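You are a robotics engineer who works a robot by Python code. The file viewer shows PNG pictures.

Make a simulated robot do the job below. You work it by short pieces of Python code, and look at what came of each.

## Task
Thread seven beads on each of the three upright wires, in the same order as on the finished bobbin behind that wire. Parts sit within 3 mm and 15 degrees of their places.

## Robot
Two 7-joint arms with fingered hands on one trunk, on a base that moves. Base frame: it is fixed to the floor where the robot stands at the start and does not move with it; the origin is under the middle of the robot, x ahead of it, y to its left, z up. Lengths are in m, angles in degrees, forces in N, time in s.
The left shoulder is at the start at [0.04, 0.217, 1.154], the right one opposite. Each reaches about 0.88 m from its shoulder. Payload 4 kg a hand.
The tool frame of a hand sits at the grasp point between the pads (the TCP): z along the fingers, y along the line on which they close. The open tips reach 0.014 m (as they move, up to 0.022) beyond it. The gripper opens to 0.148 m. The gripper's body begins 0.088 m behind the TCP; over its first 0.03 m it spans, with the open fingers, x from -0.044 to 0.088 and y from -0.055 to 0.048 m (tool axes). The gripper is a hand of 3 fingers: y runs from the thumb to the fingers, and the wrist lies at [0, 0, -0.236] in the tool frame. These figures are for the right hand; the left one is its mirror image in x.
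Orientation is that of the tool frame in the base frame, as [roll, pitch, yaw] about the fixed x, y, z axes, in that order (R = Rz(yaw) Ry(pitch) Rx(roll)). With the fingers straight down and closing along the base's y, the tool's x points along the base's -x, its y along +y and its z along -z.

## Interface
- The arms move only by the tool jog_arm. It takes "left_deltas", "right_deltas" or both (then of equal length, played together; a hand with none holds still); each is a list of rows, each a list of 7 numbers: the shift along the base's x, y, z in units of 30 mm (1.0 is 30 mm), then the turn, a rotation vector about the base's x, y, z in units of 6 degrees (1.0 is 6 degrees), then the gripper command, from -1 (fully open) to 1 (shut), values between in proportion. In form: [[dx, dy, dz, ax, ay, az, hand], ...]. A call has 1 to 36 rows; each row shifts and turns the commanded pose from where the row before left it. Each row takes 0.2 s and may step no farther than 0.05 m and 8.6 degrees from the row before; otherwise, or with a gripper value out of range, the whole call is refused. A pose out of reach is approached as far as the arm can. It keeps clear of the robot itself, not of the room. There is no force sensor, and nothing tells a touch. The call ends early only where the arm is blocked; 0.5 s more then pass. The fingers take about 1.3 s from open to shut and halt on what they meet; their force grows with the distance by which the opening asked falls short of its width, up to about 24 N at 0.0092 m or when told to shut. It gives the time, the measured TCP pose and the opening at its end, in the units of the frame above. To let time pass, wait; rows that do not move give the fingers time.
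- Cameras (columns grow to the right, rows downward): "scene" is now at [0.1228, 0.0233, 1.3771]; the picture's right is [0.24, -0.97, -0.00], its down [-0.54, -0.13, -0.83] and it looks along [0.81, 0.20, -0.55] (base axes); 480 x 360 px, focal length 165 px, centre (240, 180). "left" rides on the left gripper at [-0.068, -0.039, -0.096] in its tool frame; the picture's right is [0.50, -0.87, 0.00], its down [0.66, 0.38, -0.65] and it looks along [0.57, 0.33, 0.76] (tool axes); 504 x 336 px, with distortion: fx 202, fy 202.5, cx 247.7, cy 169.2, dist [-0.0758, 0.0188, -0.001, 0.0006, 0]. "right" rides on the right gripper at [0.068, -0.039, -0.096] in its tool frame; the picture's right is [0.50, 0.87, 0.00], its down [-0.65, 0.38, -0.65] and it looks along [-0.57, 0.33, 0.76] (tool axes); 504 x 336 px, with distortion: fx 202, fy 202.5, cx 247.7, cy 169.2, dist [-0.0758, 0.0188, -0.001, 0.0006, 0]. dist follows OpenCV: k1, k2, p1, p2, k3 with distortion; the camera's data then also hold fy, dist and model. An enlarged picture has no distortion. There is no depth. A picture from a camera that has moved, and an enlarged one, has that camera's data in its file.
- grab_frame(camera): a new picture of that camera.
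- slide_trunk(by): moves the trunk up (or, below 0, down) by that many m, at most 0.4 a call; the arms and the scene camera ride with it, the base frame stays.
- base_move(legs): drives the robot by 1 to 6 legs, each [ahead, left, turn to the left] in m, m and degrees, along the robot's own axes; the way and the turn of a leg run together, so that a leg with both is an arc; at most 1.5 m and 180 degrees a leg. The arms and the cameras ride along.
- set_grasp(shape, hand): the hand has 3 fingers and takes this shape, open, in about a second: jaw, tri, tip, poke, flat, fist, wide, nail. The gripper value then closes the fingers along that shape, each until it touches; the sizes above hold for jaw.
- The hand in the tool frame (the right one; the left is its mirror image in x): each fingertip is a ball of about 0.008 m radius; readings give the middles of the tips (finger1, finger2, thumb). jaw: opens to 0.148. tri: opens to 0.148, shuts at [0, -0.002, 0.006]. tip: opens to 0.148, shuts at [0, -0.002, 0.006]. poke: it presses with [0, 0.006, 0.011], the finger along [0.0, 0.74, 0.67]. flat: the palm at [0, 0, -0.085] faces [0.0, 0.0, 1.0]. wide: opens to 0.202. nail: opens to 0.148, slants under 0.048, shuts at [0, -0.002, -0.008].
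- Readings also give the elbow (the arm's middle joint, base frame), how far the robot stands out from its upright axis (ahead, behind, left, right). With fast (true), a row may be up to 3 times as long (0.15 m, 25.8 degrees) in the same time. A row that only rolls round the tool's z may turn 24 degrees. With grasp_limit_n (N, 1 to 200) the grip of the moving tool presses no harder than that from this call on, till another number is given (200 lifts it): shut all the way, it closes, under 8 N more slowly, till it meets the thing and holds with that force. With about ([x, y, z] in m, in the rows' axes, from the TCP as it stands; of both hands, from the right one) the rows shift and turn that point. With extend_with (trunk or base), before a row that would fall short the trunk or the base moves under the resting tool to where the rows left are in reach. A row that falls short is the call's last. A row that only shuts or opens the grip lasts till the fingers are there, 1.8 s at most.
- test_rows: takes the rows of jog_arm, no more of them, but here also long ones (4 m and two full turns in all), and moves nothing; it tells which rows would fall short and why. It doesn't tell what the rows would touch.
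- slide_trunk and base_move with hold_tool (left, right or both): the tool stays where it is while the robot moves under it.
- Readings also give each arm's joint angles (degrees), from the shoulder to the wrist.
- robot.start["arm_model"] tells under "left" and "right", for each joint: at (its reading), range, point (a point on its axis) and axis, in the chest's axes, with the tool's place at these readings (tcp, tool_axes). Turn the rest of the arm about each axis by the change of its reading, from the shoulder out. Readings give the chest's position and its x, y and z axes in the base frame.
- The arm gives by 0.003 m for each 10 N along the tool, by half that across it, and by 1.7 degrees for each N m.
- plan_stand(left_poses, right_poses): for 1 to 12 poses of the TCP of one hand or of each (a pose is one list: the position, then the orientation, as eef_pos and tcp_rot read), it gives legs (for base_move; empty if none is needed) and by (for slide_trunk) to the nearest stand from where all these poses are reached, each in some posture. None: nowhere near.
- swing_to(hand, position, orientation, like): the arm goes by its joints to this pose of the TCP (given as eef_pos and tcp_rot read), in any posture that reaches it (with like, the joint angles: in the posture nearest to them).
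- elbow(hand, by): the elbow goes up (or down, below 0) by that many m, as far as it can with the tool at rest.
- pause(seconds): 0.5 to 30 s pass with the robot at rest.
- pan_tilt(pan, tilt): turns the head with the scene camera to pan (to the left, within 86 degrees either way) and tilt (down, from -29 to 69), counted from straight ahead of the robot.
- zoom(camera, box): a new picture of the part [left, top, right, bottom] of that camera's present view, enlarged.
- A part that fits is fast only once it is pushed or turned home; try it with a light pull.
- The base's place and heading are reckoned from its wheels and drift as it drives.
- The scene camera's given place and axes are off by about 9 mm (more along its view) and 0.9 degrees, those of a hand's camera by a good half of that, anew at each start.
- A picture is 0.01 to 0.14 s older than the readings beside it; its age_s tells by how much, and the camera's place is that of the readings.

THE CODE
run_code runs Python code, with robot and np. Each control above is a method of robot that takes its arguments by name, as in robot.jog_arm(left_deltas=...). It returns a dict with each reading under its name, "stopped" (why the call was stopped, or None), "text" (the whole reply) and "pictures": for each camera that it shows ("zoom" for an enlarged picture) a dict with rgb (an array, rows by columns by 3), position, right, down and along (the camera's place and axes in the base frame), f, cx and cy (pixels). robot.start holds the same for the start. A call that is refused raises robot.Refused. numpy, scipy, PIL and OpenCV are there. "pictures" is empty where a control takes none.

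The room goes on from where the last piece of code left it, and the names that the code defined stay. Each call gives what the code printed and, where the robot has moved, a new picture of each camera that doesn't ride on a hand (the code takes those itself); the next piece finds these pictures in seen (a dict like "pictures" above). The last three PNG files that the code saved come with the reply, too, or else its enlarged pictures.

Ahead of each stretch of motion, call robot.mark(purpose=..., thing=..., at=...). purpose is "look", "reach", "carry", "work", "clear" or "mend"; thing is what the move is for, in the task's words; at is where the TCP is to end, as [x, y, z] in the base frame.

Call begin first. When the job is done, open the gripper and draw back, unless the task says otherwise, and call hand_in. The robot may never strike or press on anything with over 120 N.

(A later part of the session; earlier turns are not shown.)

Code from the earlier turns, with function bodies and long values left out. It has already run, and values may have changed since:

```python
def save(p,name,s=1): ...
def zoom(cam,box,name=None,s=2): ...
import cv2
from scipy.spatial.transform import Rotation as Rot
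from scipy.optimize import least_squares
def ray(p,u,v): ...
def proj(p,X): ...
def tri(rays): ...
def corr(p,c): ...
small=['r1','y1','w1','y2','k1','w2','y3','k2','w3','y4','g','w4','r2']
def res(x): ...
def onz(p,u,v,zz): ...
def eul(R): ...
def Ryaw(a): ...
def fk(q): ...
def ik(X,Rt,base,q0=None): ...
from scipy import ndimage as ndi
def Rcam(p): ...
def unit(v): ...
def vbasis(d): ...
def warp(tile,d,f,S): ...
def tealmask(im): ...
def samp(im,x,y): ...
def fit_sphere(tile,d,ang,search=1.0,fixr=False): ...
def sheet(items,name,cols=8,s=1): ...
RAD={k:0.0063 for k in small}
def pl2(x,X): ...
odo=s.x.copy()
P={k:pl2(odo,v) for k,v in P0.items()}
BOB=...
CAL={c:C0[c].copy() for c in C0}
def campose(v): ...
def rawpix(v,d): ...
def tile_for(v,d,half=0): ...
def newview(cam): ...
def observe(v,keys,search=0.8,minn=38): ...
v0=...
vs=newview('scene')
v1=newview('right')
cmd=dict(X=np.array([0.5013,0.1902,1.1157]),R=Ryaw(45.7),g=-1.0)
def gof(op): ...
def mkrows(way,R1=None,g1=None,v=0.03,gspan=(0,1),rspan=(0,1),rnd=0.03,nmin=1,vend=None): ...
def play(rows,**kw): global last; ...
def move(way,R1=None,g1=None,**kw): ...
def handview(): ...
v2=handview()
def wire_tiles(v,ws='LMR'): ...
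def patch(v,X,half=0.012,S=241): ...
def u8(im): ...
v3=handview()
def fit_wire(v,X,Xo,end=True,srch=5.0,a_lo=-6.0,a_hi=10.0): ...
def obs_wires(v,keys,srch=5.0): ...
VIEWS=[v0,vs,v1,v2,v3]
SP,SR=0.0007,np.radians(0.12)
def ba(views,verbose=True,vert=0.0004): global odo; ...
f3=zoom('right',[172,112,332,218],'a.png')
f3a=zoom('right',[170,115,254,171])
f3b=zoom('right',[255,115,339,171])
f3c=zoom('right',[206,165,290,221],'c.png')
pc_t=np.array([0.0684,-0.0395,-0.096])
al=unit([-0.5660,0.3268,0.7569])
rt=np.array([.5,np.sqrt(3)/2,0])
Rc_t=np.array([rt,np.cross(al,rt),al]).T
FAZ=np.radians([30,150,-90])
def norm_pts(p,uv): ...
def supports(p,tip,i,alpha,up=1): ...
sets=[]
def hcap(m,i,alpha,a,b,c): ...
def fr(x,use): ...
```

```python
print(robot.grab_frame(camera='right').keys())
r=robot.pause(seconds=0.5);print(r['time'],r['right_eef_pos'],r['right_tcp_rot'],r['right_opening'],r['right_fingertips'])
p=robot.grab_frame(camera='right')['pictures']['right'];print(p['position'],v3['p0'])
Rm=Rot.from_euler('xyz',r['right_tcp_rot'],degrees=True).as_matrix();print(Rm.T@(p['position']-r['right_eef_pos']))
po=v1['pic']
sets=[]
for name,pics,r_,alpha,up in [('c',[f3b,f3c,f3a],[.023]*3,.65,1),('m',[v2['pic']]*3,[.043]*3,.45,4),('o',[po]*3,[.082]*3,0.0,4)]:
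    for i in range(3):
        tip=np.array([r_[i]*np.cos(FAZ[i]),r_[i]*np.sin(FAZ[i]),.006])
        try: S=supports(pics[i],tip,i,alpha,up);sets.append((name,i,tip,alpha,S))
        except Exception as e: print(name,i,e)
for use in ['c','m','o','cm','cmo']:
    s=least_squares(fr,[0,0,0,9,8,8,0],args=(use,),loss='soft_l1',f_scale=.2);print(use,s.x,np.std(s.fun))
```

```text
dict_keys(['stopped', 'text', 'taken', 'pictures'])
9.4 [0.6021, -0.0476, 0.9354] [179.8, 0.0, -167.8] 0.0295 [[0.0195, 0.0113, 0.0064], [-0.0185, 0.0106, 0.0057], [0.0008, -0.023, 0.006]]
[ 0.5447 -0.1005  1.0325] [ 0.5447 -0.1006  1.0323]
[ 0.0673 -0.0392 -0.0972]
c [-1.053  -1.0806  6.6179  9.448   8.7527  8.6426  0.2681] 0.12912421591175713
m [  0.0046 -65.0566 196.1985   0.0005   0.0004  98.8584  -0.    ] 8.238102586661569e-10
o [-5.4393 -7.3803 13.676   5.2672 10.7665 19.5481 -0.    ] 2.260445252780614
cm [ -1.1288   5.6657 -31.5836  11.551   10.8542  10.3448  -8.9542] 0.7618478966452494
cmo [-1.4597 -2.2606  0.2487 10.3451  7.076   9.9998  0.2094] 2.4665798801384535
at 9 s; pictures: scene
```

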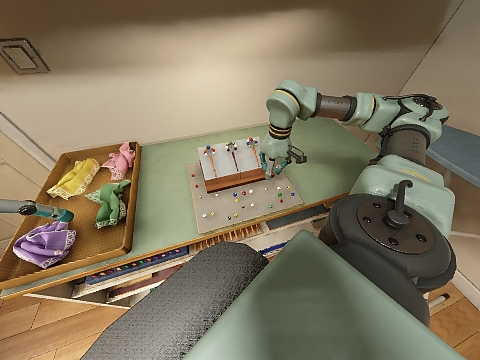

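```python
vs2=newview('scene');it=observe(vs2,list(RAD),0.6,45);sheet(it,'a.png')
VIEWS=[v0,vs,v1,v2,v3,vs2];ba(VIEWS)
def subedge_supports(tile,dc,rad,thetas,v=None):
    # support planes of a teal blob about direction dc (camera frame)
    f=60/rad;im,Bv,ok=warp(tile,dc,f,201)
    r_,g_,b_=[cv2.GaussianBlur(im[...,i],(0,0),1.0) for i in range(3)]
    m=ndi.binary_opening(tealmask(np.dstack([r_,g_,b_])),iterations=3)
    g=cv2.GaussianBlur(np.sqrt(np.clip(im,0,255))*16,(0,0),1.5);out=[];vis=u8(im).copy()
    yx=np.argwhere(m)-100.;yx=yx[np.linalg.norm(yx,axis=1)<88]
    for th in thetas:
        nn=np.array([np.cos(th),np.sin(th)]);sp=yx[:,::-1]@nn;c=yx[sp>sp.max()-1.0][:,::-1].mean(0)
        s=np.arange(-7,7.1,.5);tt=np.arange(-4,5,2.)
        X=100+c[0]+s[None]*nn[0]-tt[:,None]*nn[1];Y=100+c[1]+s[None]*nn[1]+tt[:,None]*nn[0]
        e=np.linalg.norm(np.gradient(samp(g,X,Y).mean(0),axis=0),axis=1);pt=c+s[e.argmax()]*nn
        out.append(Bv@unit([nn[0],nn[1],-(pt@nn)/f]));cv2.circle(vis,(int(round(100+pt[0])),int(round(100+pt[1]))),1,(255,0,255),-1)
    return np.array(out),vis
def tip_planes(v,tipw,axw,tile=None,lim=0.3):
    p,R=campose(v);dc=R.T@(tipw-p);D=np.linalg.norm(dc)
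    tile=tile or tile_for(v,dc,v['pic']['f']*0.014/D);Bv=vbasis(dc)
    ths=[th for th in np.radians(np.arange(0,360,8)) if (R@Bv@[np.cos(th),np.sin(th),0])@axw>lim]
    m,vis=subedge_supports(tile,dc,0.009/D,ths);return m@R.T,p,vis
def toolpose(v,off):  # tool pose from the fitted camera pose; off = camera shift in its own axes
    p,R=campose(v);Rt=R@(Rc_t@Rot.from_rotvec(CAL['right'][3:]).as_matrix()).T
    return p-Rt@(pc_t+Rc_t@off),Rt
Xt,Rt=toolpose(v3,np.array([-.001,-.001,.006]));PL=[];it=[]
for i,tl in enumerate([f3b,f3c,f3a]):
    er=np.array([np.cos(FAZ[i]),np.sin(FAZ[i]),0]);tw=Xt+Rt@(er*.023+[0,0,.006]);axw=Rt@(-er*np.sin(.65)+[0,0,np.cos(.65)])
    for v,tt in ((v3,tl),(vs2,None)):
        m,o,vis=tip_planes(v,tw,axw,tt);PL.append((i,v['cam'],m,o));it.append((f"{i} {v['cam']}",vis))
sheet(it,'b.png',3,1.5)
```

```text
cost 61.91471552862305 dof 386
right [ 0.0624 -1.0466 -2.439 ] [-0.1783  0.2994 -0.1819] sd [2.0649 2.5791 2.6128] [0.0997 0.2144 0.2334]
 e [-0.   -0.   -0.22] [ 0.044 -0.021  0.005]
 e [-0.15 -0.04 -0.11] [-0.005 -0.026  0.004]
 e [ 0.22 -0.06  0.33] [ 0.026 -0.039 -0.09 ]
 e [-0.31  0.19  0.03] [-0.01   0.097  0.08 ]
 e [ 0.06 -0.13 -0.1 ] [-0.045 -0.042  0.027]
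 e [0.21 0.05 0.08] [-0.003  0.007 -0.01 ]
outliers []
B [0.5857 0.0794 0.8056] [2.3  2.46 3.14]
baseL [0.6261 0.1541 0.8181] [2.56 2.73 3.22]
baseM [0.6627 0.0614 0.8181] [2.5  2.77 3.22]
baseR [ 0.6993 -0.0312  0.8181] [2.52 2.79 3.22]
tipL [0.6262 0.1541 0.9034] [2.55 2.73 3.06]
tipM [0.6627 0.0612 0.9032] [2.5  2.77 3.06]
tipR [ 0.6994 -0.0312  0.9034] [2.5  2.78 3.04]
y4 [ 0.6376 -0.1412  0.8034] [2.34 2.56 3.14]
Traceback (most recent call last):
  File "code18", line 30, in <module>
    m,o,vis=tip_planes(v,tw,axw,tt);PL.append((i,v['cam'],m,o));it.append((f"{i} {v['cam']}",vis))
            ~~~~~~~~~~^^^^^^^^^^^^^
  File "code18", line 22, in tip_planes
    m,vis=subedge_supports(tile,dc,0.009/D,ths);return m@R.T,p,vis
                                                       ~^~~~
ValueError: matmul: Input operand 1 has a mismatch in its core dimension 0, with gufunc signature (n?,k),(k,m?)->(n?,m?) (size 3 is different from 0)
at 9 s; pictures: a.png
```

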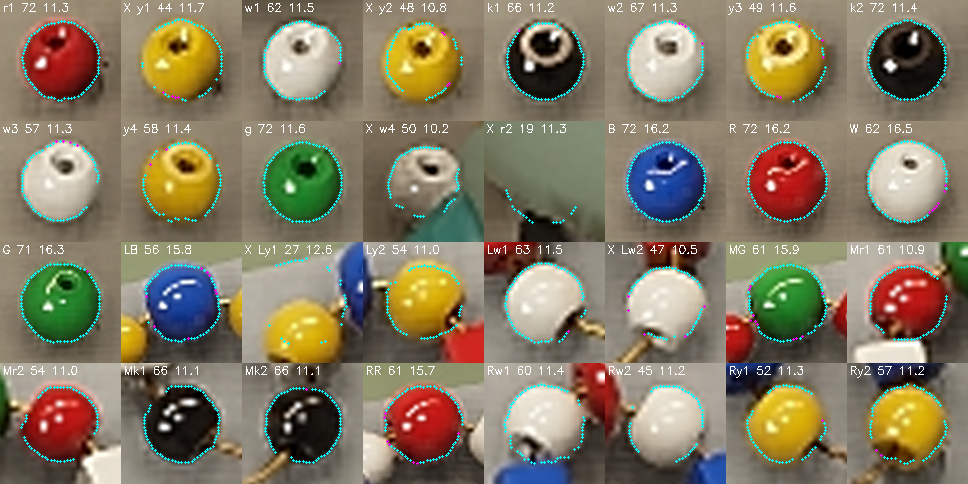

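```python
PL=[];it=[]
for i,tl in enumerate([f3b,f3c,f3a]):
    er=np.array([np.cos(FAZ[i]),np.sin(FAZ[i]),0]);tw=Xt+Rt@(er*.023+[0,0,.006]);axw=Rt@(-er*np.sin(.65)+[0,0,np.cos(.65)])
    for v,tt in ((v3,tl),(vs2,None)):
        if i==0 and v is vs2: continue
        m,o,vis=tip_planes(v,tw,axw,tt);PL.append((i,v['cam'],m,o));it.append((f"{i} {v['cam']}",vis))
sheet(it,'b.png',3,1.5)
def fr2(x,use):
    Xt,Rt=toolpose(v3,x[:3]*1e-3);r=[]
    for j,(i,cam,m,o) in enumerate(PL):
        if j not in use: continue
        er=np.array([np.cos(FAZ[i]),np.sin(FAZ[i]),0]);tw=Xt+Rt@(er*x[6]*1e-3+[0,0,.006])
        h,ax=hcap(m@Rt,i,x[7],*x[3:6]);r.append(m@(tw-o)*1e3+h)
    return np.r_[np.concatenate(r),(x[7]-.65)*2,(x[4]-x[5])*.3]
for use in [(0,1,3,4),(0,1,2,3,4)]:
    s=least_squares(fr2,[0,0,0,9,8,8,23,.65],args=(use,),loss='soft_l1',f_scale=.2);print(use,s.x,np.std(s.fun))
```

```text
(0, 1, 3, 4) [-0.9666 -0.2117 -3.9857 10.4348 10.2578  9.6742 25.0462  0.6775] 0.21571436454294862
(0, 1, 2, 3, 4) [-0.9538 -0.6133 -4.0532 10.6964 10.3309 10.3812 25.5874  0.6447] 1.1547199802148629
at 9 s; pictures: b.png
```

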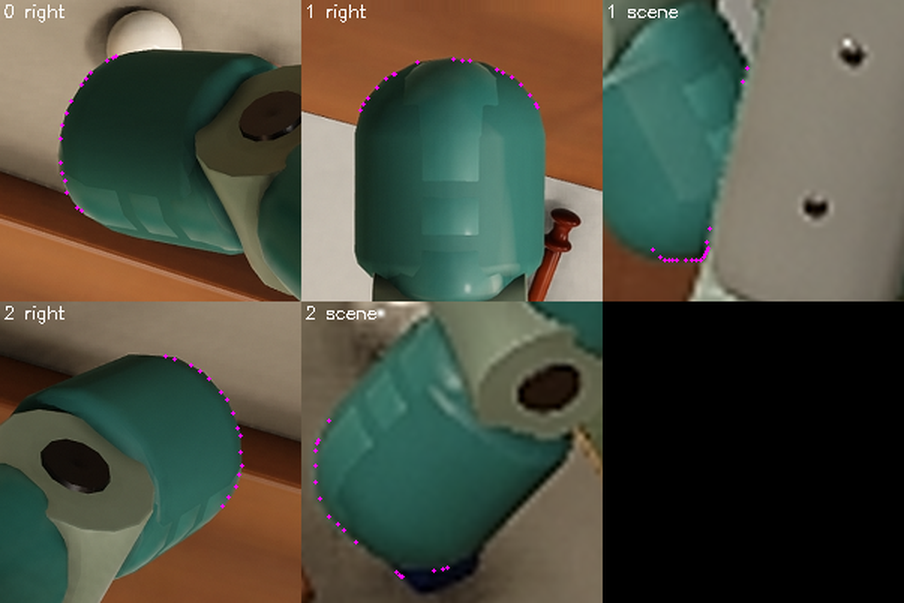

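```python
OFF=np.array([-0.97,0.4,-4.7])*1e-3
import inspect
_ba_src=None
def setoff(off):
    # move the map with the camera offset so that all stays consistent
    d=np.mean([v['R0']@(off-CAL['right'][:3]) for v in VIEWS if v['cam']=='right' and not v['old']],0)
    CAL['right'][:3]=off
    for k in P: P[k]=P[k]+d
    CAL['scene'][:3]+=vs['R0'].T@d
def ba(views,verbose=True,vert=0.0004,soff=0.0001,fixed=()):
    global odo
    ob=[]
    for i,v in enumerate(views):
        for k,o in v['ob'].items(): ob.append((i,k,o['d'],(0.00008 if k not in BOB else 0.00015)*(70/o['n'])**1.5))
        for k,o in v['wires'].items():
            if o['end']: ob.append((i,k,o['d'],0.00012 if k[:3]=='tip' else 0.00025))
    ks=sorted(set(o[1] for o in ob)|{a+w for a in('tip','base') for w in 'LMR'});ix={k:i for i,k in enumerate(ks)};nv=len(views)
    vi=np.array([o[0] for o in ob]);ki=np.array([ix[o[1]] for o in ob]);Bs=np.array([vbasis(o[2]) for o in ob]);sg=np.array([o[3] for o in ob])
    ci=np.array([0 if v['cam']=='right' else 1 for v in views]);old=np.array([v['old'] for v in views])
    R0=np.array([v['R0'] for v in views]);p0=np.array([v['p0'] for v in views]);Pp=np.array([P[k] for k in ks])
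    sm=[ix[k] for k in small if k in ix];bg=[ix[k] for k in 'BRWG' if k in ix]
    fz=np.array([1200. if c==0 else 990. for c in ci])[vi]
    def un(x): return x[:12].reshape(2,6),x[12:15],x[15:15+6*nv].reshape(nv,6),x[15+6*nv:].reshape(-1,3)
    def f(x):
        Cc,od,E,X=un(x*1e-3)
        R=Rot.from_rotvec(E[:,3:]).as_matrix()@R0@Rot.from_rotvec(Cc[ci,3:]).as_matrix();p=p0+np.einsum('vij,vj->vi',R0,Cc[ci,:3])+E[:,:3]
        Ro=Rot.from_euler('z',od[2]).as_matrix();R[old]=Ro@R[old];p[old]=p[old]@Ro.T+[od[0],od[1],0]
        d=np.einsum('oji,oj->oi',R[vi],X[ki]-p[vi]);d=np.einsum('oji,oj->oi',Bs,d)
        r=d[:,:2]/np.hypot(sg,d[:,2]*0.25/fz)[:,None];r=r/(1+(r**2).sum(1)/9)[:,None]**.25
        T=X[[ix['tip'+w] for w in 'LMR']];Bb=X[[ix['base'+w] for w in 'LMR']]
        return np.r_[r.ravel(),(Cc[0,:3]-OFF)/soff,Cc[0,3:]/.008,Cc[1]/np.r_[[.009]*3,[.015]*3],od/.02,(E/np.r_[[SP]*3,[SR]*3]).ravel(),
          (X[sm,2]-X[sm,2].mean())/.00015,(X[bg,2]-X[bg,2].mean())/.00015,((T-Bb)[:,:2]/vert).ravel(),(T[:,2]-T[:,2].mean())/.0003,(Bb[:,2]-Bb[:,2].mean())/.0002,((X-Pp)/.03).ravel()]
    x0=np.r_[CAL['right'],CAL['scene'],odo,np.concatenate([v['e'] for v in views]),Pp.ravel()]*1e3
    s=least_squares(f,x0)
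    Cc,odo,E,X=un(s.x*1e-3);CAL['right'],CAL['scene']=Cc
    for v,e in zip(views,E): v['e']=e
    for k in ks: P[k]=X[ix[k]]
    if verbose:
        print('cost',round(2*s.cost,1),'dof',len(s.fun)-len(x0)+3*len(ks),'right',Cc[0,:3]*1e3,np.degrees(Cc[0,3:]))
        for e in E[-verbose:]: print(' e',(e[:3]*1e3).round(2),np.degrees(e[3:]).round(3))
        rr=np.linalg.norm(s.fun[:2*len(ob)].reshape(-1,2),axis=1);print('outliers',[(o[0],o[1],round(x,1)) for o,x in zip(ob,rr) if x>2.8])
        print({k:(P[k]*1e3).round(2).tolist() for k in ks if k[:3] in('tip','bas')},'bead z',X[sm,2].mean(),X[bg,2].mean())
setoff(OFF);ba(VIEWS,6)
def tool(v): return toolpose(v,CAL['right'][:3])
def report(v):
    Xt,Rt=tool(v);print('tool',Xt,'minus cmd',((Xt-v['cmdX'])*1e3).round(2),'rot err',np.degrees(Rot.from_matrix(Rt@v['cmdR'].T).as_rotvec()).round(2));return Xt,Rt
report(v2);report(v3)
move([np.r_[P['y4'][:2],0.87],np.r_[P['y4'][:2],0.835]],Ryaw(5),gof(0.024),v=0.035)
v4=handview();save(v4['pic'],'a.png',2)
it=observe(v4,list(RAD),0.8,45);sheet(it,'b.png')
VIEWS.append(v4);ba(VIEWS);Xt,Rt=report(v4);print('bead in tool',Rt.T@(P['y4']-Xt)*1e3,'world',(P['y4']-Xt)*1e3)
```

```text
cost 61.2 dof 386 right [-0.9684  0.3987 -4.7015] [-0.1671  0.2447 -0.1138]
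 e [-0.  -0.  -0.2] [ 0.043 -0.027  0.005]
 e [-0.14 -0.04 -0.1 ] [-0.005 -0.026  0.003]
 e [ 0.16 -0.14  0.34] [ 0.016 -0.031 -0.095]
 e [-0.34  0.21  0.01] [-0.009  0.096  0.08 ]
 e [ 0.11 -0.07 -0.14] [-0.044 -0.048  0.027]
 e [0.21 0.06 0.09] [-0.003  0.007 -0.011]
outliers []
{'baseL': [626.95, 153.01, 820.64], 'baseM': [663.38, 60.27, 820.69], 'baseR': [699.9, -32.44, 820.64], 'tipL': [627.06, 153.05, 905.98], 'tipM': [663.38, 60.11, 905.81], 'tipR': [700.0, -32.37, 905.98]} bead z 0.8058916857444646 0.8081725238500084
tool [0.5637 0.0524 1.0118] minus cmd [2.63 0.45 1.41] rot err [-0.05  0.16  0.16]
tool [ 0.6033 -0.0476  0.9362] minus cmd [-0.49 -0.83  0.98] rot err [0.04 0.02 0.2 ]
t=11.3 rows=7 stopped=None cmd=[ 0.638  -0.1423  0.835 ] dX=[-1.5 -2.6  3.2] dR=[0.17 0.32 0.3 ] open=0.0241 tips=[[0.0174, 0.0094, 0.0063], [-0.0178, 0.0107, 0.0057], [0.0002, -0.0205, 0.0054]]
cost 73.9 dof 406 right [-0.9718  0.4003 -4.7002] [-0.1881  0.4786 -0.4147]
 e [-0.91 -0.62  0.59] [-0.033  0.012  0.08 ]
outliers []
{'baseL': [626.48, 154.15, 820.25], 'baseM': [663.55, 61.55, 820.3], 'baseR': [700.69, -31.01, 820.26], 'tipL': [626.55, 154.21, 905.62], 'tipM': [663.53, 61.41, 905.46], 'tipR': [700.77, -30.95, 905.62]} bead z 0.8053703407542989 0.8077809066123235
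tool [ 0.6378 -0.1442  0.839 ] minus cmd [-0.14 -1.87  4.03] rot err [0.25 0.23 0.35]
bead in tool [-1.9351  2.4774 33.5841] world [  1.5613   2.7956 -33.5785]
at 11 s; pictures: scene, a.png, b.png
```

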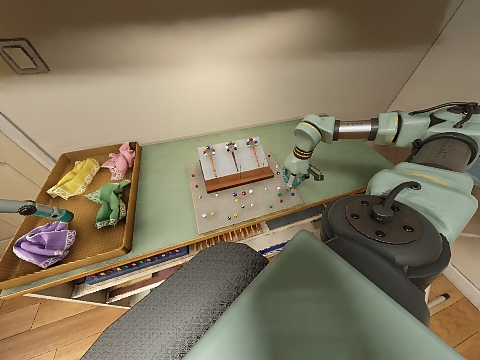

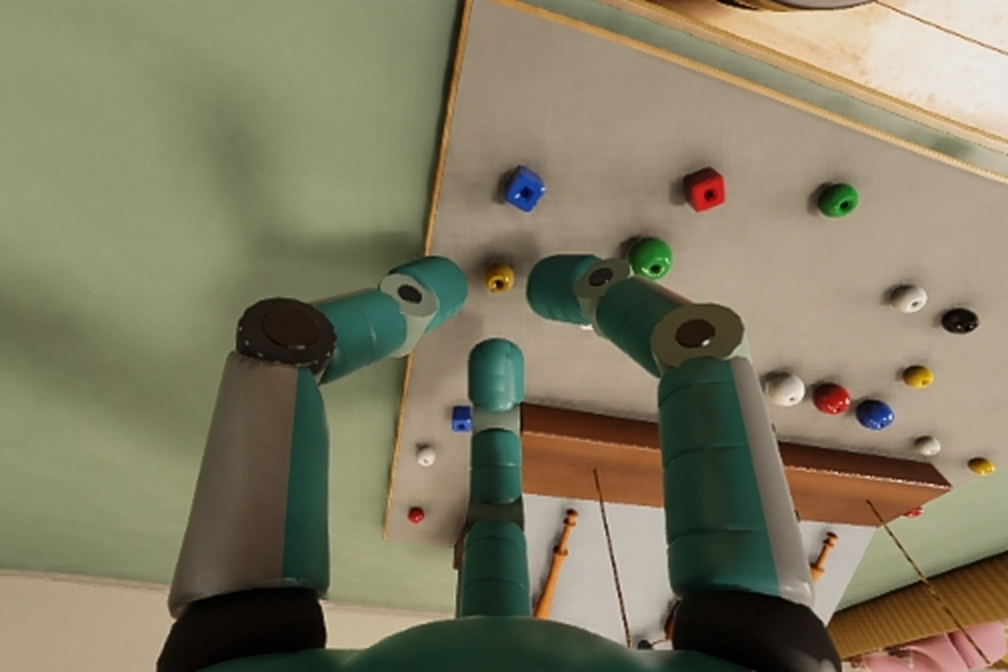

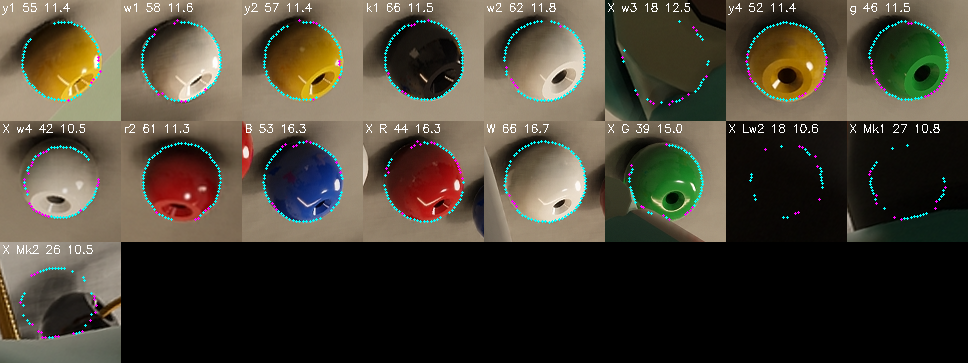

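```python
Gc=(Rc_t@Rot.from_rotvec(np.radians([-0.1783,0.2994,-0.1819])).as_matrix()).T@(np.array([0,0,.006])-pc_t-Rc_t@OFF);print(Gc)
def tool(v):
    p,R=campose(v);Rt=R@(Rc_t@Rot.from_rotvec(CAL['right'][3:]).as_matrix()).T
    return p+R@Gc-Rt@[0,0,.006],Rt
Xt,Rt=report(v4);print((P['y4']-Xt)*1e3)
def rotfix(Rt,Rwant): return Rwant@Rt.T@cmd['R']
tgt=P['y4']+[0,0,0.0116]
move([cmd['X']+tgt-Xt],rotfix(Rt,Ryaw(5)),v=0.012)
v5=handview()
it=observe(v5,[k for k in RAD if k not in BOB],0.5,45);sheet(it,'b.png')
VIEWS.append(v5);ba(VIEWS);Xt,Rt=report(v5);print('bead in tool',Rt.T@(P['y4']-Xt)*1e3,'world',(P['y4']-Xt)*1e3)
f5=zoom('right',[200,120,296,184],'a.png');zoom('scene',[252,160,332,220],'c.png');
```

```text
[ 0.0003 -0.0077  0.1335]
tool [ 0.6376 -0.1439  0.839 ] minus cmd [-0.36 -1.55  4.05] rot err [0.25 0.23 0.35]
[  1.7739   2.4739 -33.5953]
t=12.4 rows=3 stopped=None cmd=[ 0.6397 -0.1398  0.813 ] dX=[-3.1 -2.8  2.1] dR=[-0.04  0.1   0.25] open=0.0241 tips=[[0.0174, 0.0094, 0.0063], [-0.0178, 0.0107, 0.0057], [0.0002, -0.0205, 0.0054]]
cost 79.2 dof 424 right [-0.9713  0.4012 -4.6994] [-0.2262  0.4232 -0.3907]
 e [0.19 0.17 0.26] [ 0.03  -0.082  0.011]
outliers [(0, 'w4', np.float64(2.9))]
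{'baseL': [626.81, 154.19, 820.11], 'baseM': [663.81, 61.47, 820.16], 'baseR': [700.88, -31.16, 820.12], 'tipL': [626.87, 154.27, 905.5], 'tipM': [663.77, 61.34, 905.33], 'tipR': [700.97, -31.1, 905.5]} bead z 0.8050201844606112 0.8075145171448994
tool [ 0.6378 -0.1418  0.8161] minus cmd [-1.91 -1.97  3.1 ] rot err [-0.03  0.06  0.19]
bead in tool [-1.6874  0.1655 10.9701] world [  1.6997   0.253  -10.9666]
at 12 s; pictures: scene, b.png, a.png, c.png
```

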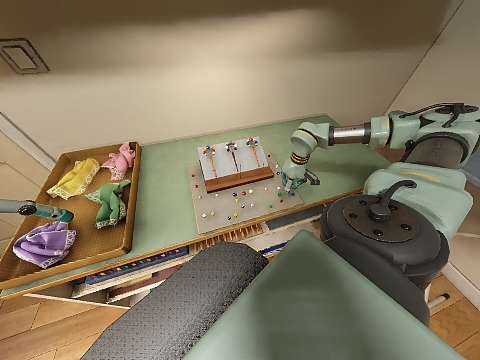

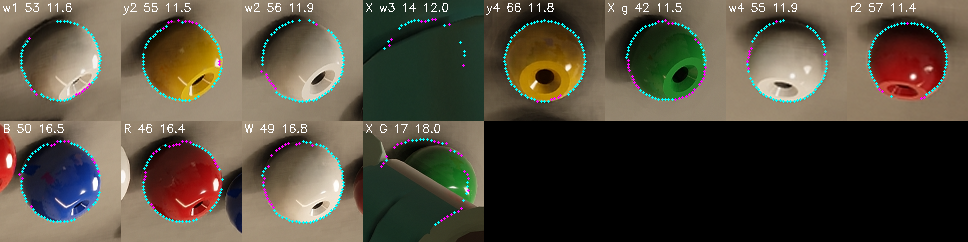

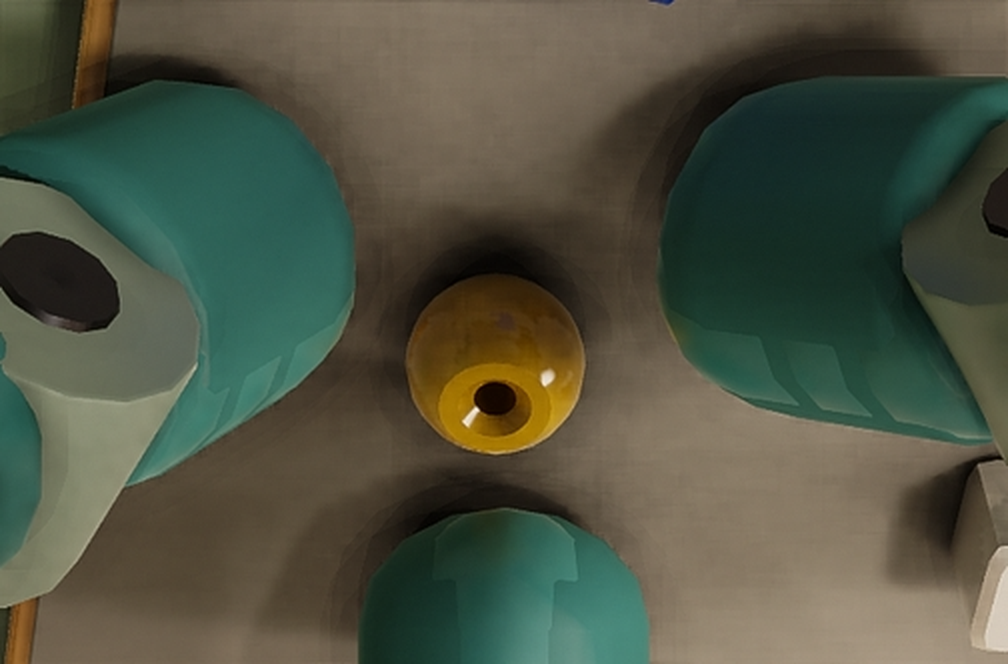

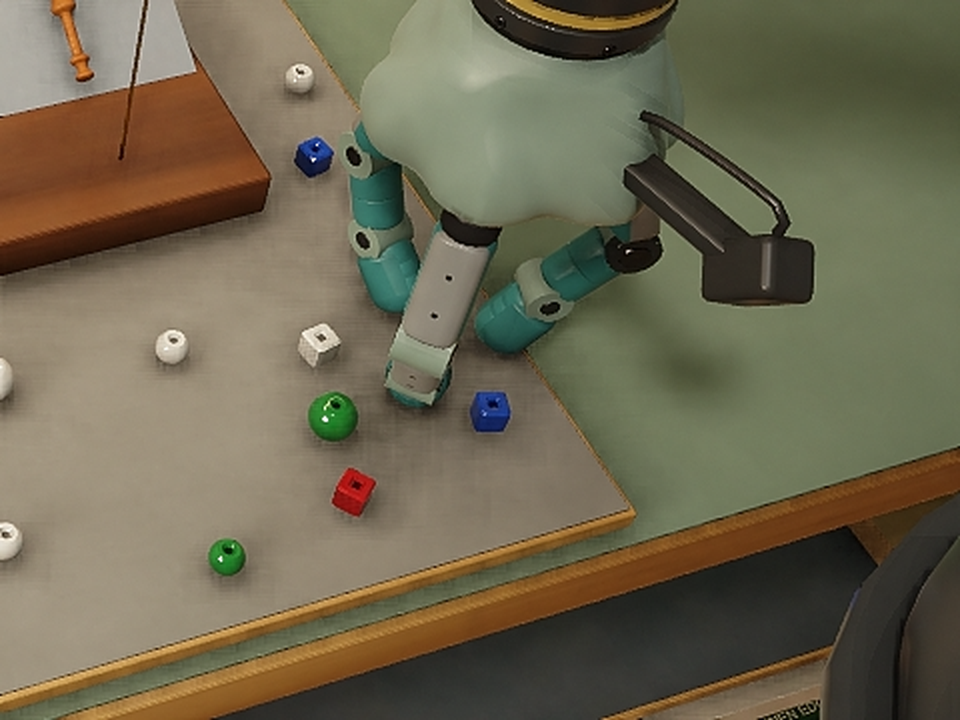

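```python
def locate(v,keys=None,search=0.5,minn=45,wires=(),show=None):
    it=observe(v,keys if keys is not None else LM,search,minn)
    if wires: it+=obs_wires(v,wires,3.0)
    pnp(v)
    if show: sheet(it,show)
    return it
def pnp(v,verbose=True):
    ob=[(k,o['d'],(0.0001 if k not in BOB else 0.00015)*(70/o['n'])**1.5) for k,o in v['ob'].items()]+[(k,o['d'],0.0001 if k[:3]=='tip' else .00025) for k,o in v['wires'].items() if o['end']]
    if not ob: return
    X=np.array([P[o[0]] for o in ob]);Bs=np.array([vbasis(o[1]) for o in ob]);sg=np.array([o[2] for o in ob])
    def f(e):
        v['e']=e*1e-3;p,R=campose(v);d=np.einsum('oji,oj->oi',Bs,(X-p)@R)
        r=d[:,:2]/np.hypot(sg,d[:,2]*.25/1200)[:,None];r=r/(1+(r**2).sum(1)/9)[:,None]**.25
        return np.r_[r.ravel(),e*1e-3/np.r_[[SP]*3,[SR]*3]]
    s=least_squares(f,v['e']*1e3);v['e']=s.x*1e-3
    if verbose: print('pnp',len(ob),'cost',round(2*s.cost,1),'e',s.x[:3].round(2),np.degrees(v['e'][3:]).round(2))
LM=list(RAD)
move([cmd['X']+[0.0017,0.00025,-0.0016]],v=0.012)
v6=handview();locate(v6,[k for k in RAD if k not in BOB]);Xt,Rt=report(v6);print('world',(P['y4']-Xt)*1e3)
f5=zoom('right',[200,120,296,184],'a.png')
print(last['right_joint angles'],last['chest position'])
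```

```text
t=12.9 rows=1 stopped=None cmd=[ 0.6414 -0.1396  0.8114] dX=[-2.8 -2.7  2.9] dR=[-0.04  0.1   0.25] open=0.0241 tips=[[0.0174, 0.0094, 0.0063], [-0.0178, 0.0107, 0.0057], [0.0002, -0.0205, 0.0054]]
pnp 8 cost 5.2 e [-0.78 -0.08  0.96] [ 0.05 -0.05 -0.03]
tool [ 0.6398 -0.1407  0.8147] minus cmd [-1.65 -1.06  3.27] rot err [0.03 0.03 0.2 ]
world [-0.2583 -0.9037 -9.5357]
[69.5, 97.0, -92.9, 119.5, -123.3, 81.3, 132.2] [0.0878, 0.0157, 1.1532]
at 13 s; pictures: scene, a.png
```

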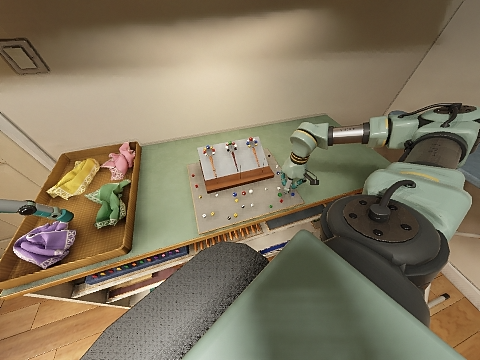

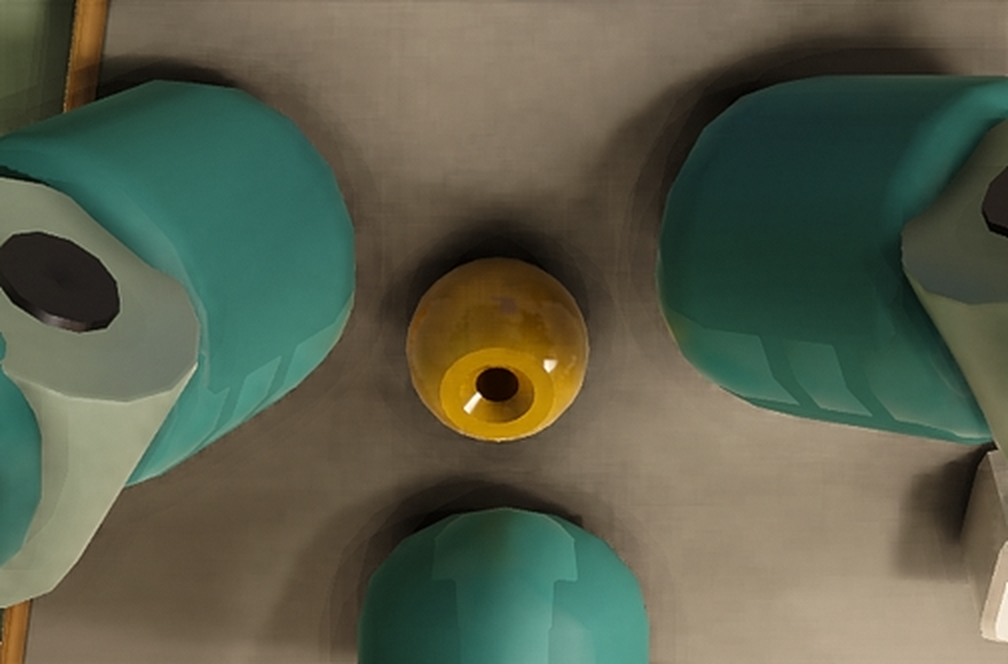

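```python
move([cmd['X']+[-0.0002,-0.0008,-0.0012]],v=0.012)
v7=handview();locate(v7,[k for k in RAD if k not in BOB]);Xt,Rt=report(v7);print('world',(P['y4']-Xt)*1e3)
f7=zoom('right',[200,120,296,184],'a.png')
print(last['right_joint angles'],last['chest position'])
print(np.abs(f7['rgb'][250:330,190:320].astype(float)-f5['rgb'][250:330,190:320]).mean())
```

```text
t=13.6 rows=1 stopped=None cmd=[ 0.6412 -0.1404  0.8102] dX=[-2.3 -1.7  3.8] dR=[0.06 0.11 0.25] open=0.0248 tips=[[0.0174, 0.0094, 0.0063], [-0.0178, 0.0107, 0.0057], [0.0002, -0.0205, 0.0054]]
pnp 8 cost 5.4 e [-0.82 -0.11  0.99] [ 0.05 -0.04 -0.03]
tool [ 0.6401 -0.1404  0.8144] minus cmd [-1.14 -0.04  4.19] rot err [0.11 0.01 0.21]
world [-0.5623 -1.1312 -9.2633]
[69.5, 96.9, -93.0, 119.3, -123.2, 81.1, 132.1] [0.087, 0.0162, 1.1532]
5.312788461538462
at 14 s; pictures: scene, a.png
```

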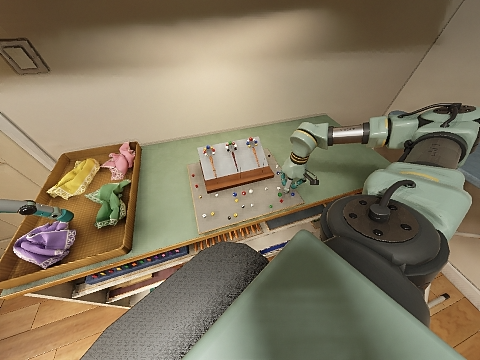

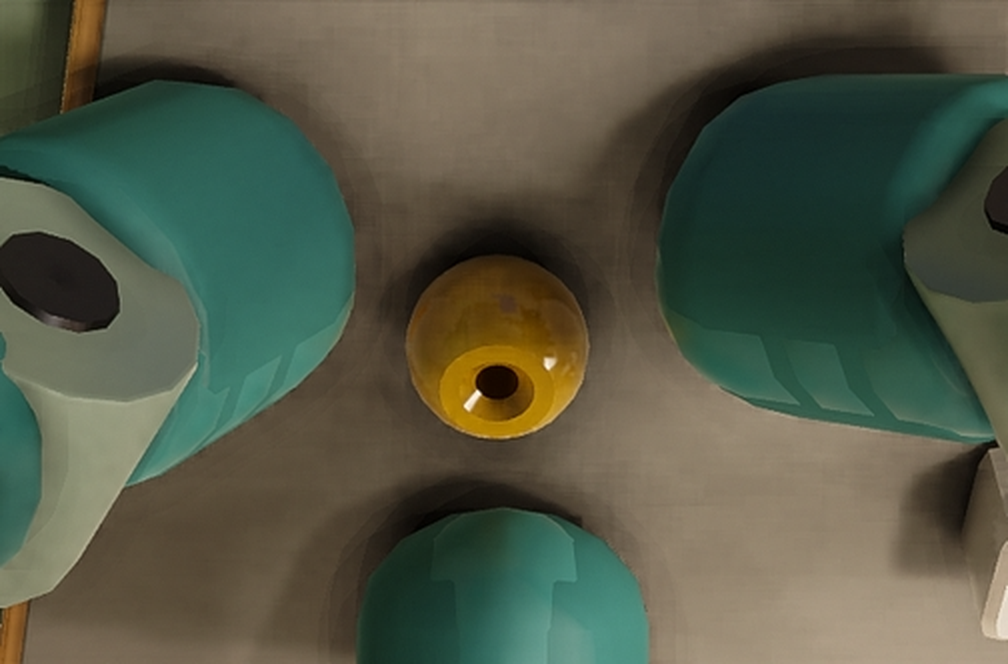

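```python
move([cmd['X']+[-0.0001,-0.0002,0.0015]],v=0.012)
v8=handview();locate(v8,[k for k in RAD if k not in BOB]);Xt,Rt=report(v8);d=(P['y4']-Xt)*1e3;print('world',d)
if np.hypot(*d[:2])<1.3 and d[2]>-10.5:
    play([[0,0,0,0,0,0,1.0]],grasp_limit_n=5)
    v9=handview();locate(v9,[k for k in RAD if k not in BOB and k!='y4']);Xt,Rt=report(v9)
    f9=zoom('right',[208,128,292,184],'a.png')
```

```text
t=14.2 rows=1 stopped=None cmd=[ 0.6411 -0.1406  0.8117] dX=[-0.2 -0.9  2.5] dR=[-0.04  0.1   0.25] open=0.025 tips=[[0.0174, 0.0094, 0.0063], [-0.0178, 0.0107, 0.0057], [0.0002, -0.0205, 0.0054]]
pnp 8 cost 2.2 e [-0.18  0.35 -0.25] [-0.06 -0.07  0.01]
tool [ 0.6404 -0.1406  0.8145] minus cmd [-0.72 -0.04  2.81] rot err [0.02 0.07 0.2 ]
world [-0.8897 -0.9254 -9.3806]
t=15.7 rows=1 stopped=None cmd=[ 0.6411 -0.1406  0.8117] dX=[-1.7  0.2  3.9] dR=[-0.04  0.1   0.25] open=0.0069 tips=[[0.0084, 0.0051, 0.0058], [-0.0096, 0.0049, 0.0054], [0.0004, -0.0121, 0.005]]
pnp 10 cost 3.2 e [-0.09  0.32 -0.24] [-0.06 -0.06  0.03]
tool [ 0.6403 -0.1407  0.8151] minus cmd [-0.84 -0.1   3.36] rot err [0.   0.01 0.21]
at 16 s; pictures: scene, a.png
```

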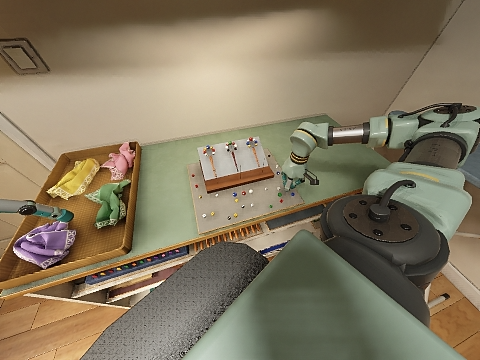

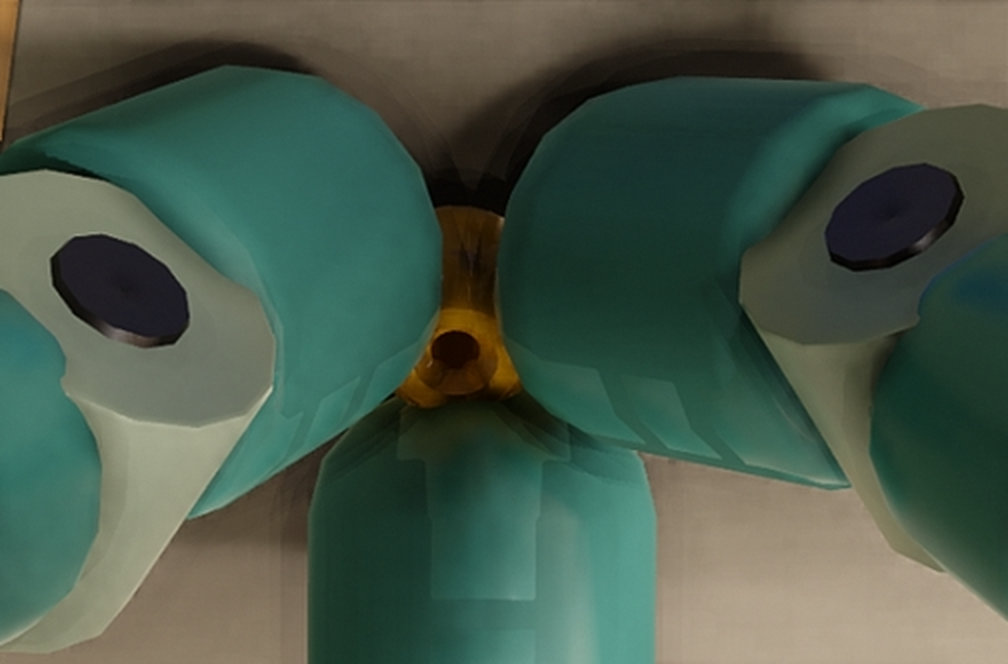

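```python
robot.mark(purpose='carry',thing='yellow round bead to the right wire',at=[float(x) for x in P['tipR']+[0,0,0.005]])
LM.remove('y4')
move([cmd['X']+[0,0,0.012]],v=0.008)
v10=handview();locate(v10,[k for k in LM if k not in BOB]);Xt,Rt=report(v10)
f10=zoom('right',[208,128,292,184],'a.png')
```

```text
t=17.0 rows=3 stopped=None cmd=[ 0.6411 -0.1406  0.8237] dX=[-1.3 -1.   2. ] dR=[-0.04  0.1   0.25] open=0.0067 tips=[[0.0084, 0.0051, 0.0058], [-0.0096, 0.0049, 0.0054], [-0.0002, -0.0112, 0.0054]]
pnp 6 cost 2.8 e [-0.59 -0.21 -0.65] [-0.03 -0.05  0.03]
tool [ 0.6409 -0.1406  0.8261] minus cmd [-0.25 -0.05  2.37] rot err [-0.03  0.07  0.23]
at 17 s; pictures: scene, a.png
```

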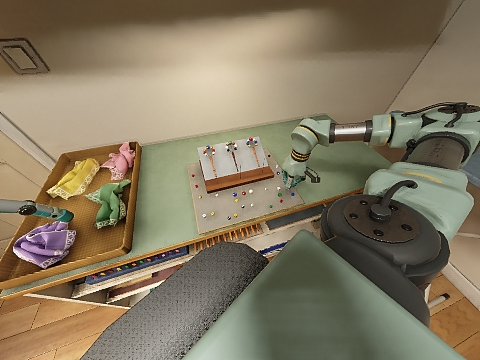

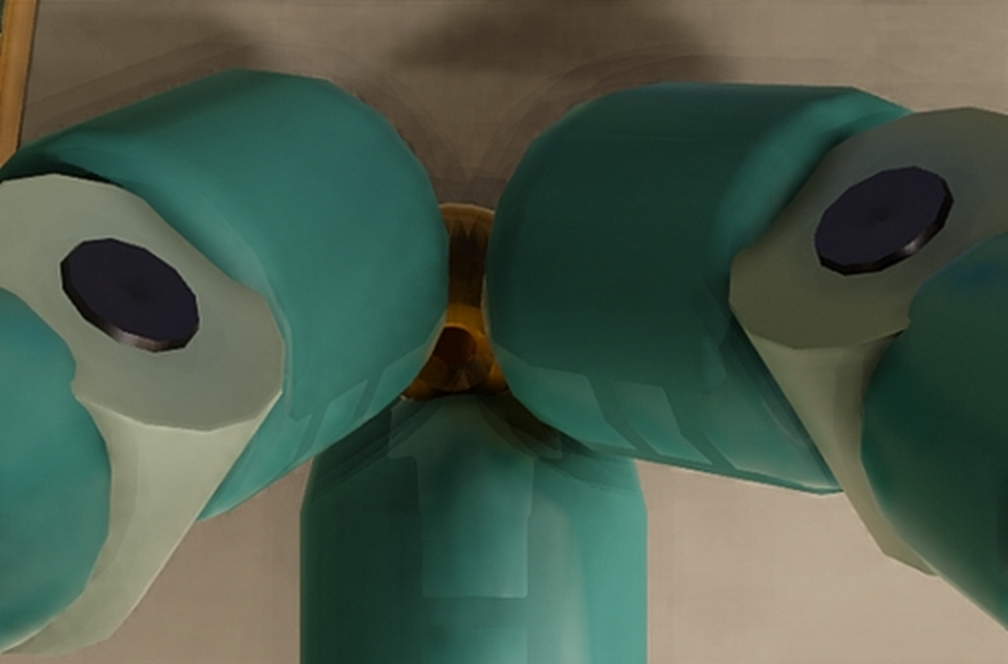

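```python
def tool2cam():
    R=Rc_t@Rot.from_rotvec(CAL['right'][3:]).as_matrix()
    return lambda X:(np.array(X)-[0,0,.006])@R+Gc, R
T2C,RCT=tool2cam()
def gpatch(tile,Xtool=(0,0,0.009),half=0.010,S=401):
    dc=T2C(Xtool);f=(S-1)/2/(half/np.linalg.norm(dc));im,Bv,ok=warp(tile,dc,f,S);return im,Bv,f
def enh(im,gam=0.5,gain=1.0): return u8(255*(np.clip(im*gain,0,255)/255)**gam)
def topx(Bv,f,Xtool,S=401):
    d=T2C(Xtool)@Bv;return d[...,:2]/d[...,2:]*f+(S-1)/2
def ring(c,ax,r,N=48):
    Bq=vbasis(ax);th=np.arange(N)*2*np.pi/N;return c+r*(np.cos(th)[:,None]*Bq[:,0]+np.sin(th)[:,None]*Bq[:,1])
def dots(im,pts,col=(0,255,255)):
    for x,y in pts: cv2.circle(im,(int(round(x*16)),int(round(y*16))),10,col,-1,cv2.LINE_AA,4)
it=[]
for lab,tl,v in (('open',f7,v7),('shut',f9,v9),('lift',f10,v10)):
    im,Bv,f=gpatch(tl);it.append((lab,enh(im,.55,1.5)))
im,Bv,f=gpatch(f7);vis=enh(im,.7);Xt,Rt=tool(v7);c=Rt.T@(P['y4']-Xt);up=Rt.T@[0,0,1.]
for h,r_ in ((.00472,.0037),(.00472,.00245),(.00367,.0014)): dots(vis,topx(Bv,f,ring(c+up*h,up,r_)))
camt=np.array([0,0,.006])-RCT@Gc
dots(vis,topx(Bv,f,ring(c,c-camt,.006)));it.append(('model',vis));print(c*1e3,camt)
sheet(it,'a.png',2,1.3)
```

```text
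[ 0.6901 -1.0536  9.2638] [ 0.0703 -0.042  -0.0998]
at 17 s; pictures: a.png
```

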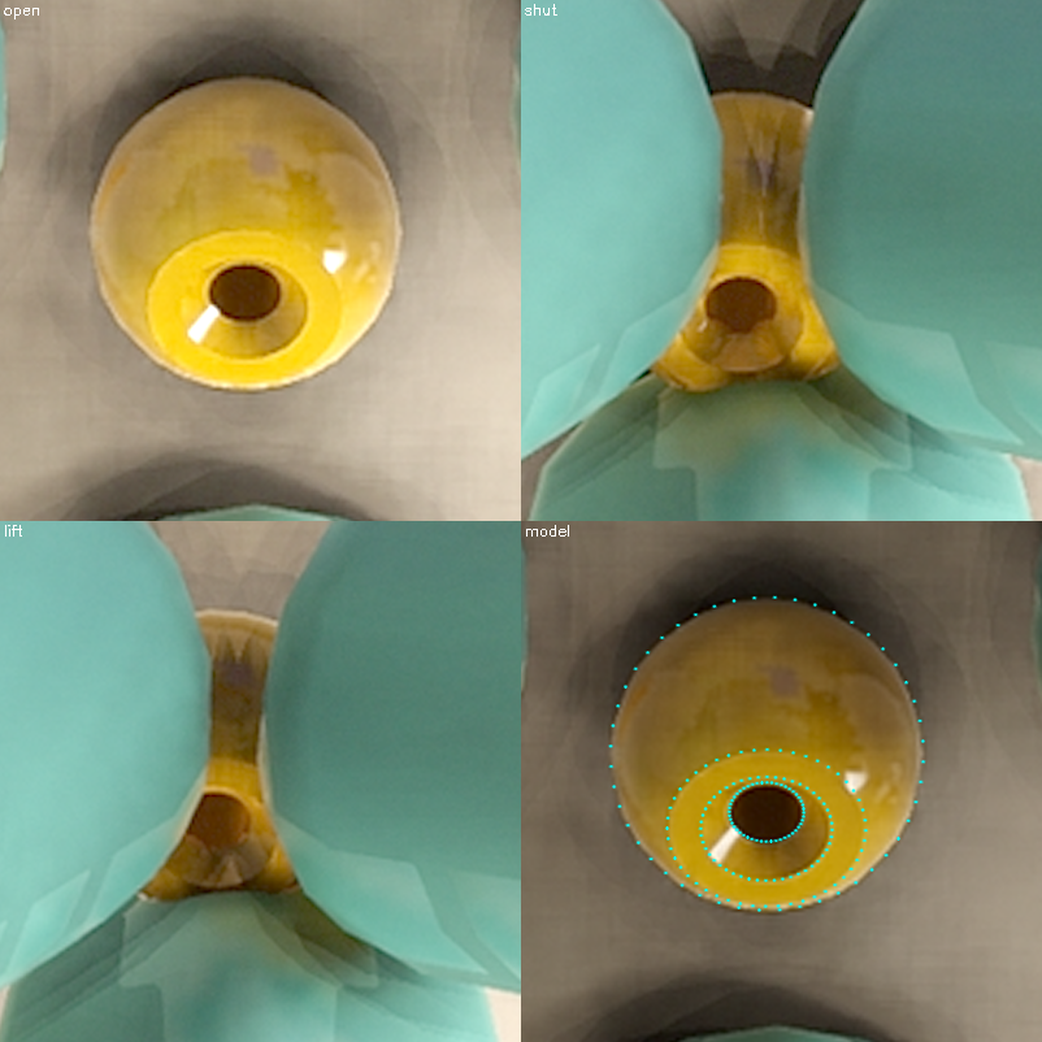

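```python
def camray_tool(p,u,v):
    xy=norm_pts(p,np.array([[u,v]],float))[0];return camt,RCT@unit([xy[0],xy[1],1])
for lab,p,uv,off in [('distal30',f3,(183/2,208/2),.0095),('mid30',v3['pic'],(280/2,322/2),.0105),('distal24',v4['pic'],(408/2,293/2),.0095),('mid24',v4['pic'],(285/2,325/2),.0105),('mid7',v10['pic'],None,0),('midopen',v1['pic'],(187/2,318/2),.0105),('distopen',v1['pic'],(211/2,210/2),.0095)]:
    if uv is None: continue
    o,d=camray_tool(p,*uv);print(lab,(o+d*(off-o[0])/d[0])*1e3)
save(v10['pic'],'a.png',2)
```

```text
distal30 [  9.5    -33.4383 -16.2777]
mid30 [ 10.5    -53.0154 -42.4532]
distal24 [  9.5    -31.4609 -16.1812]
mid24 [ 10.5    -51.9926 -42.6954]
midopen [ 10.5    -65.6872 -49.3881]
distopen [  9.5    -77.6073 -18.2126]
at 17 s; pictures: a.png
```

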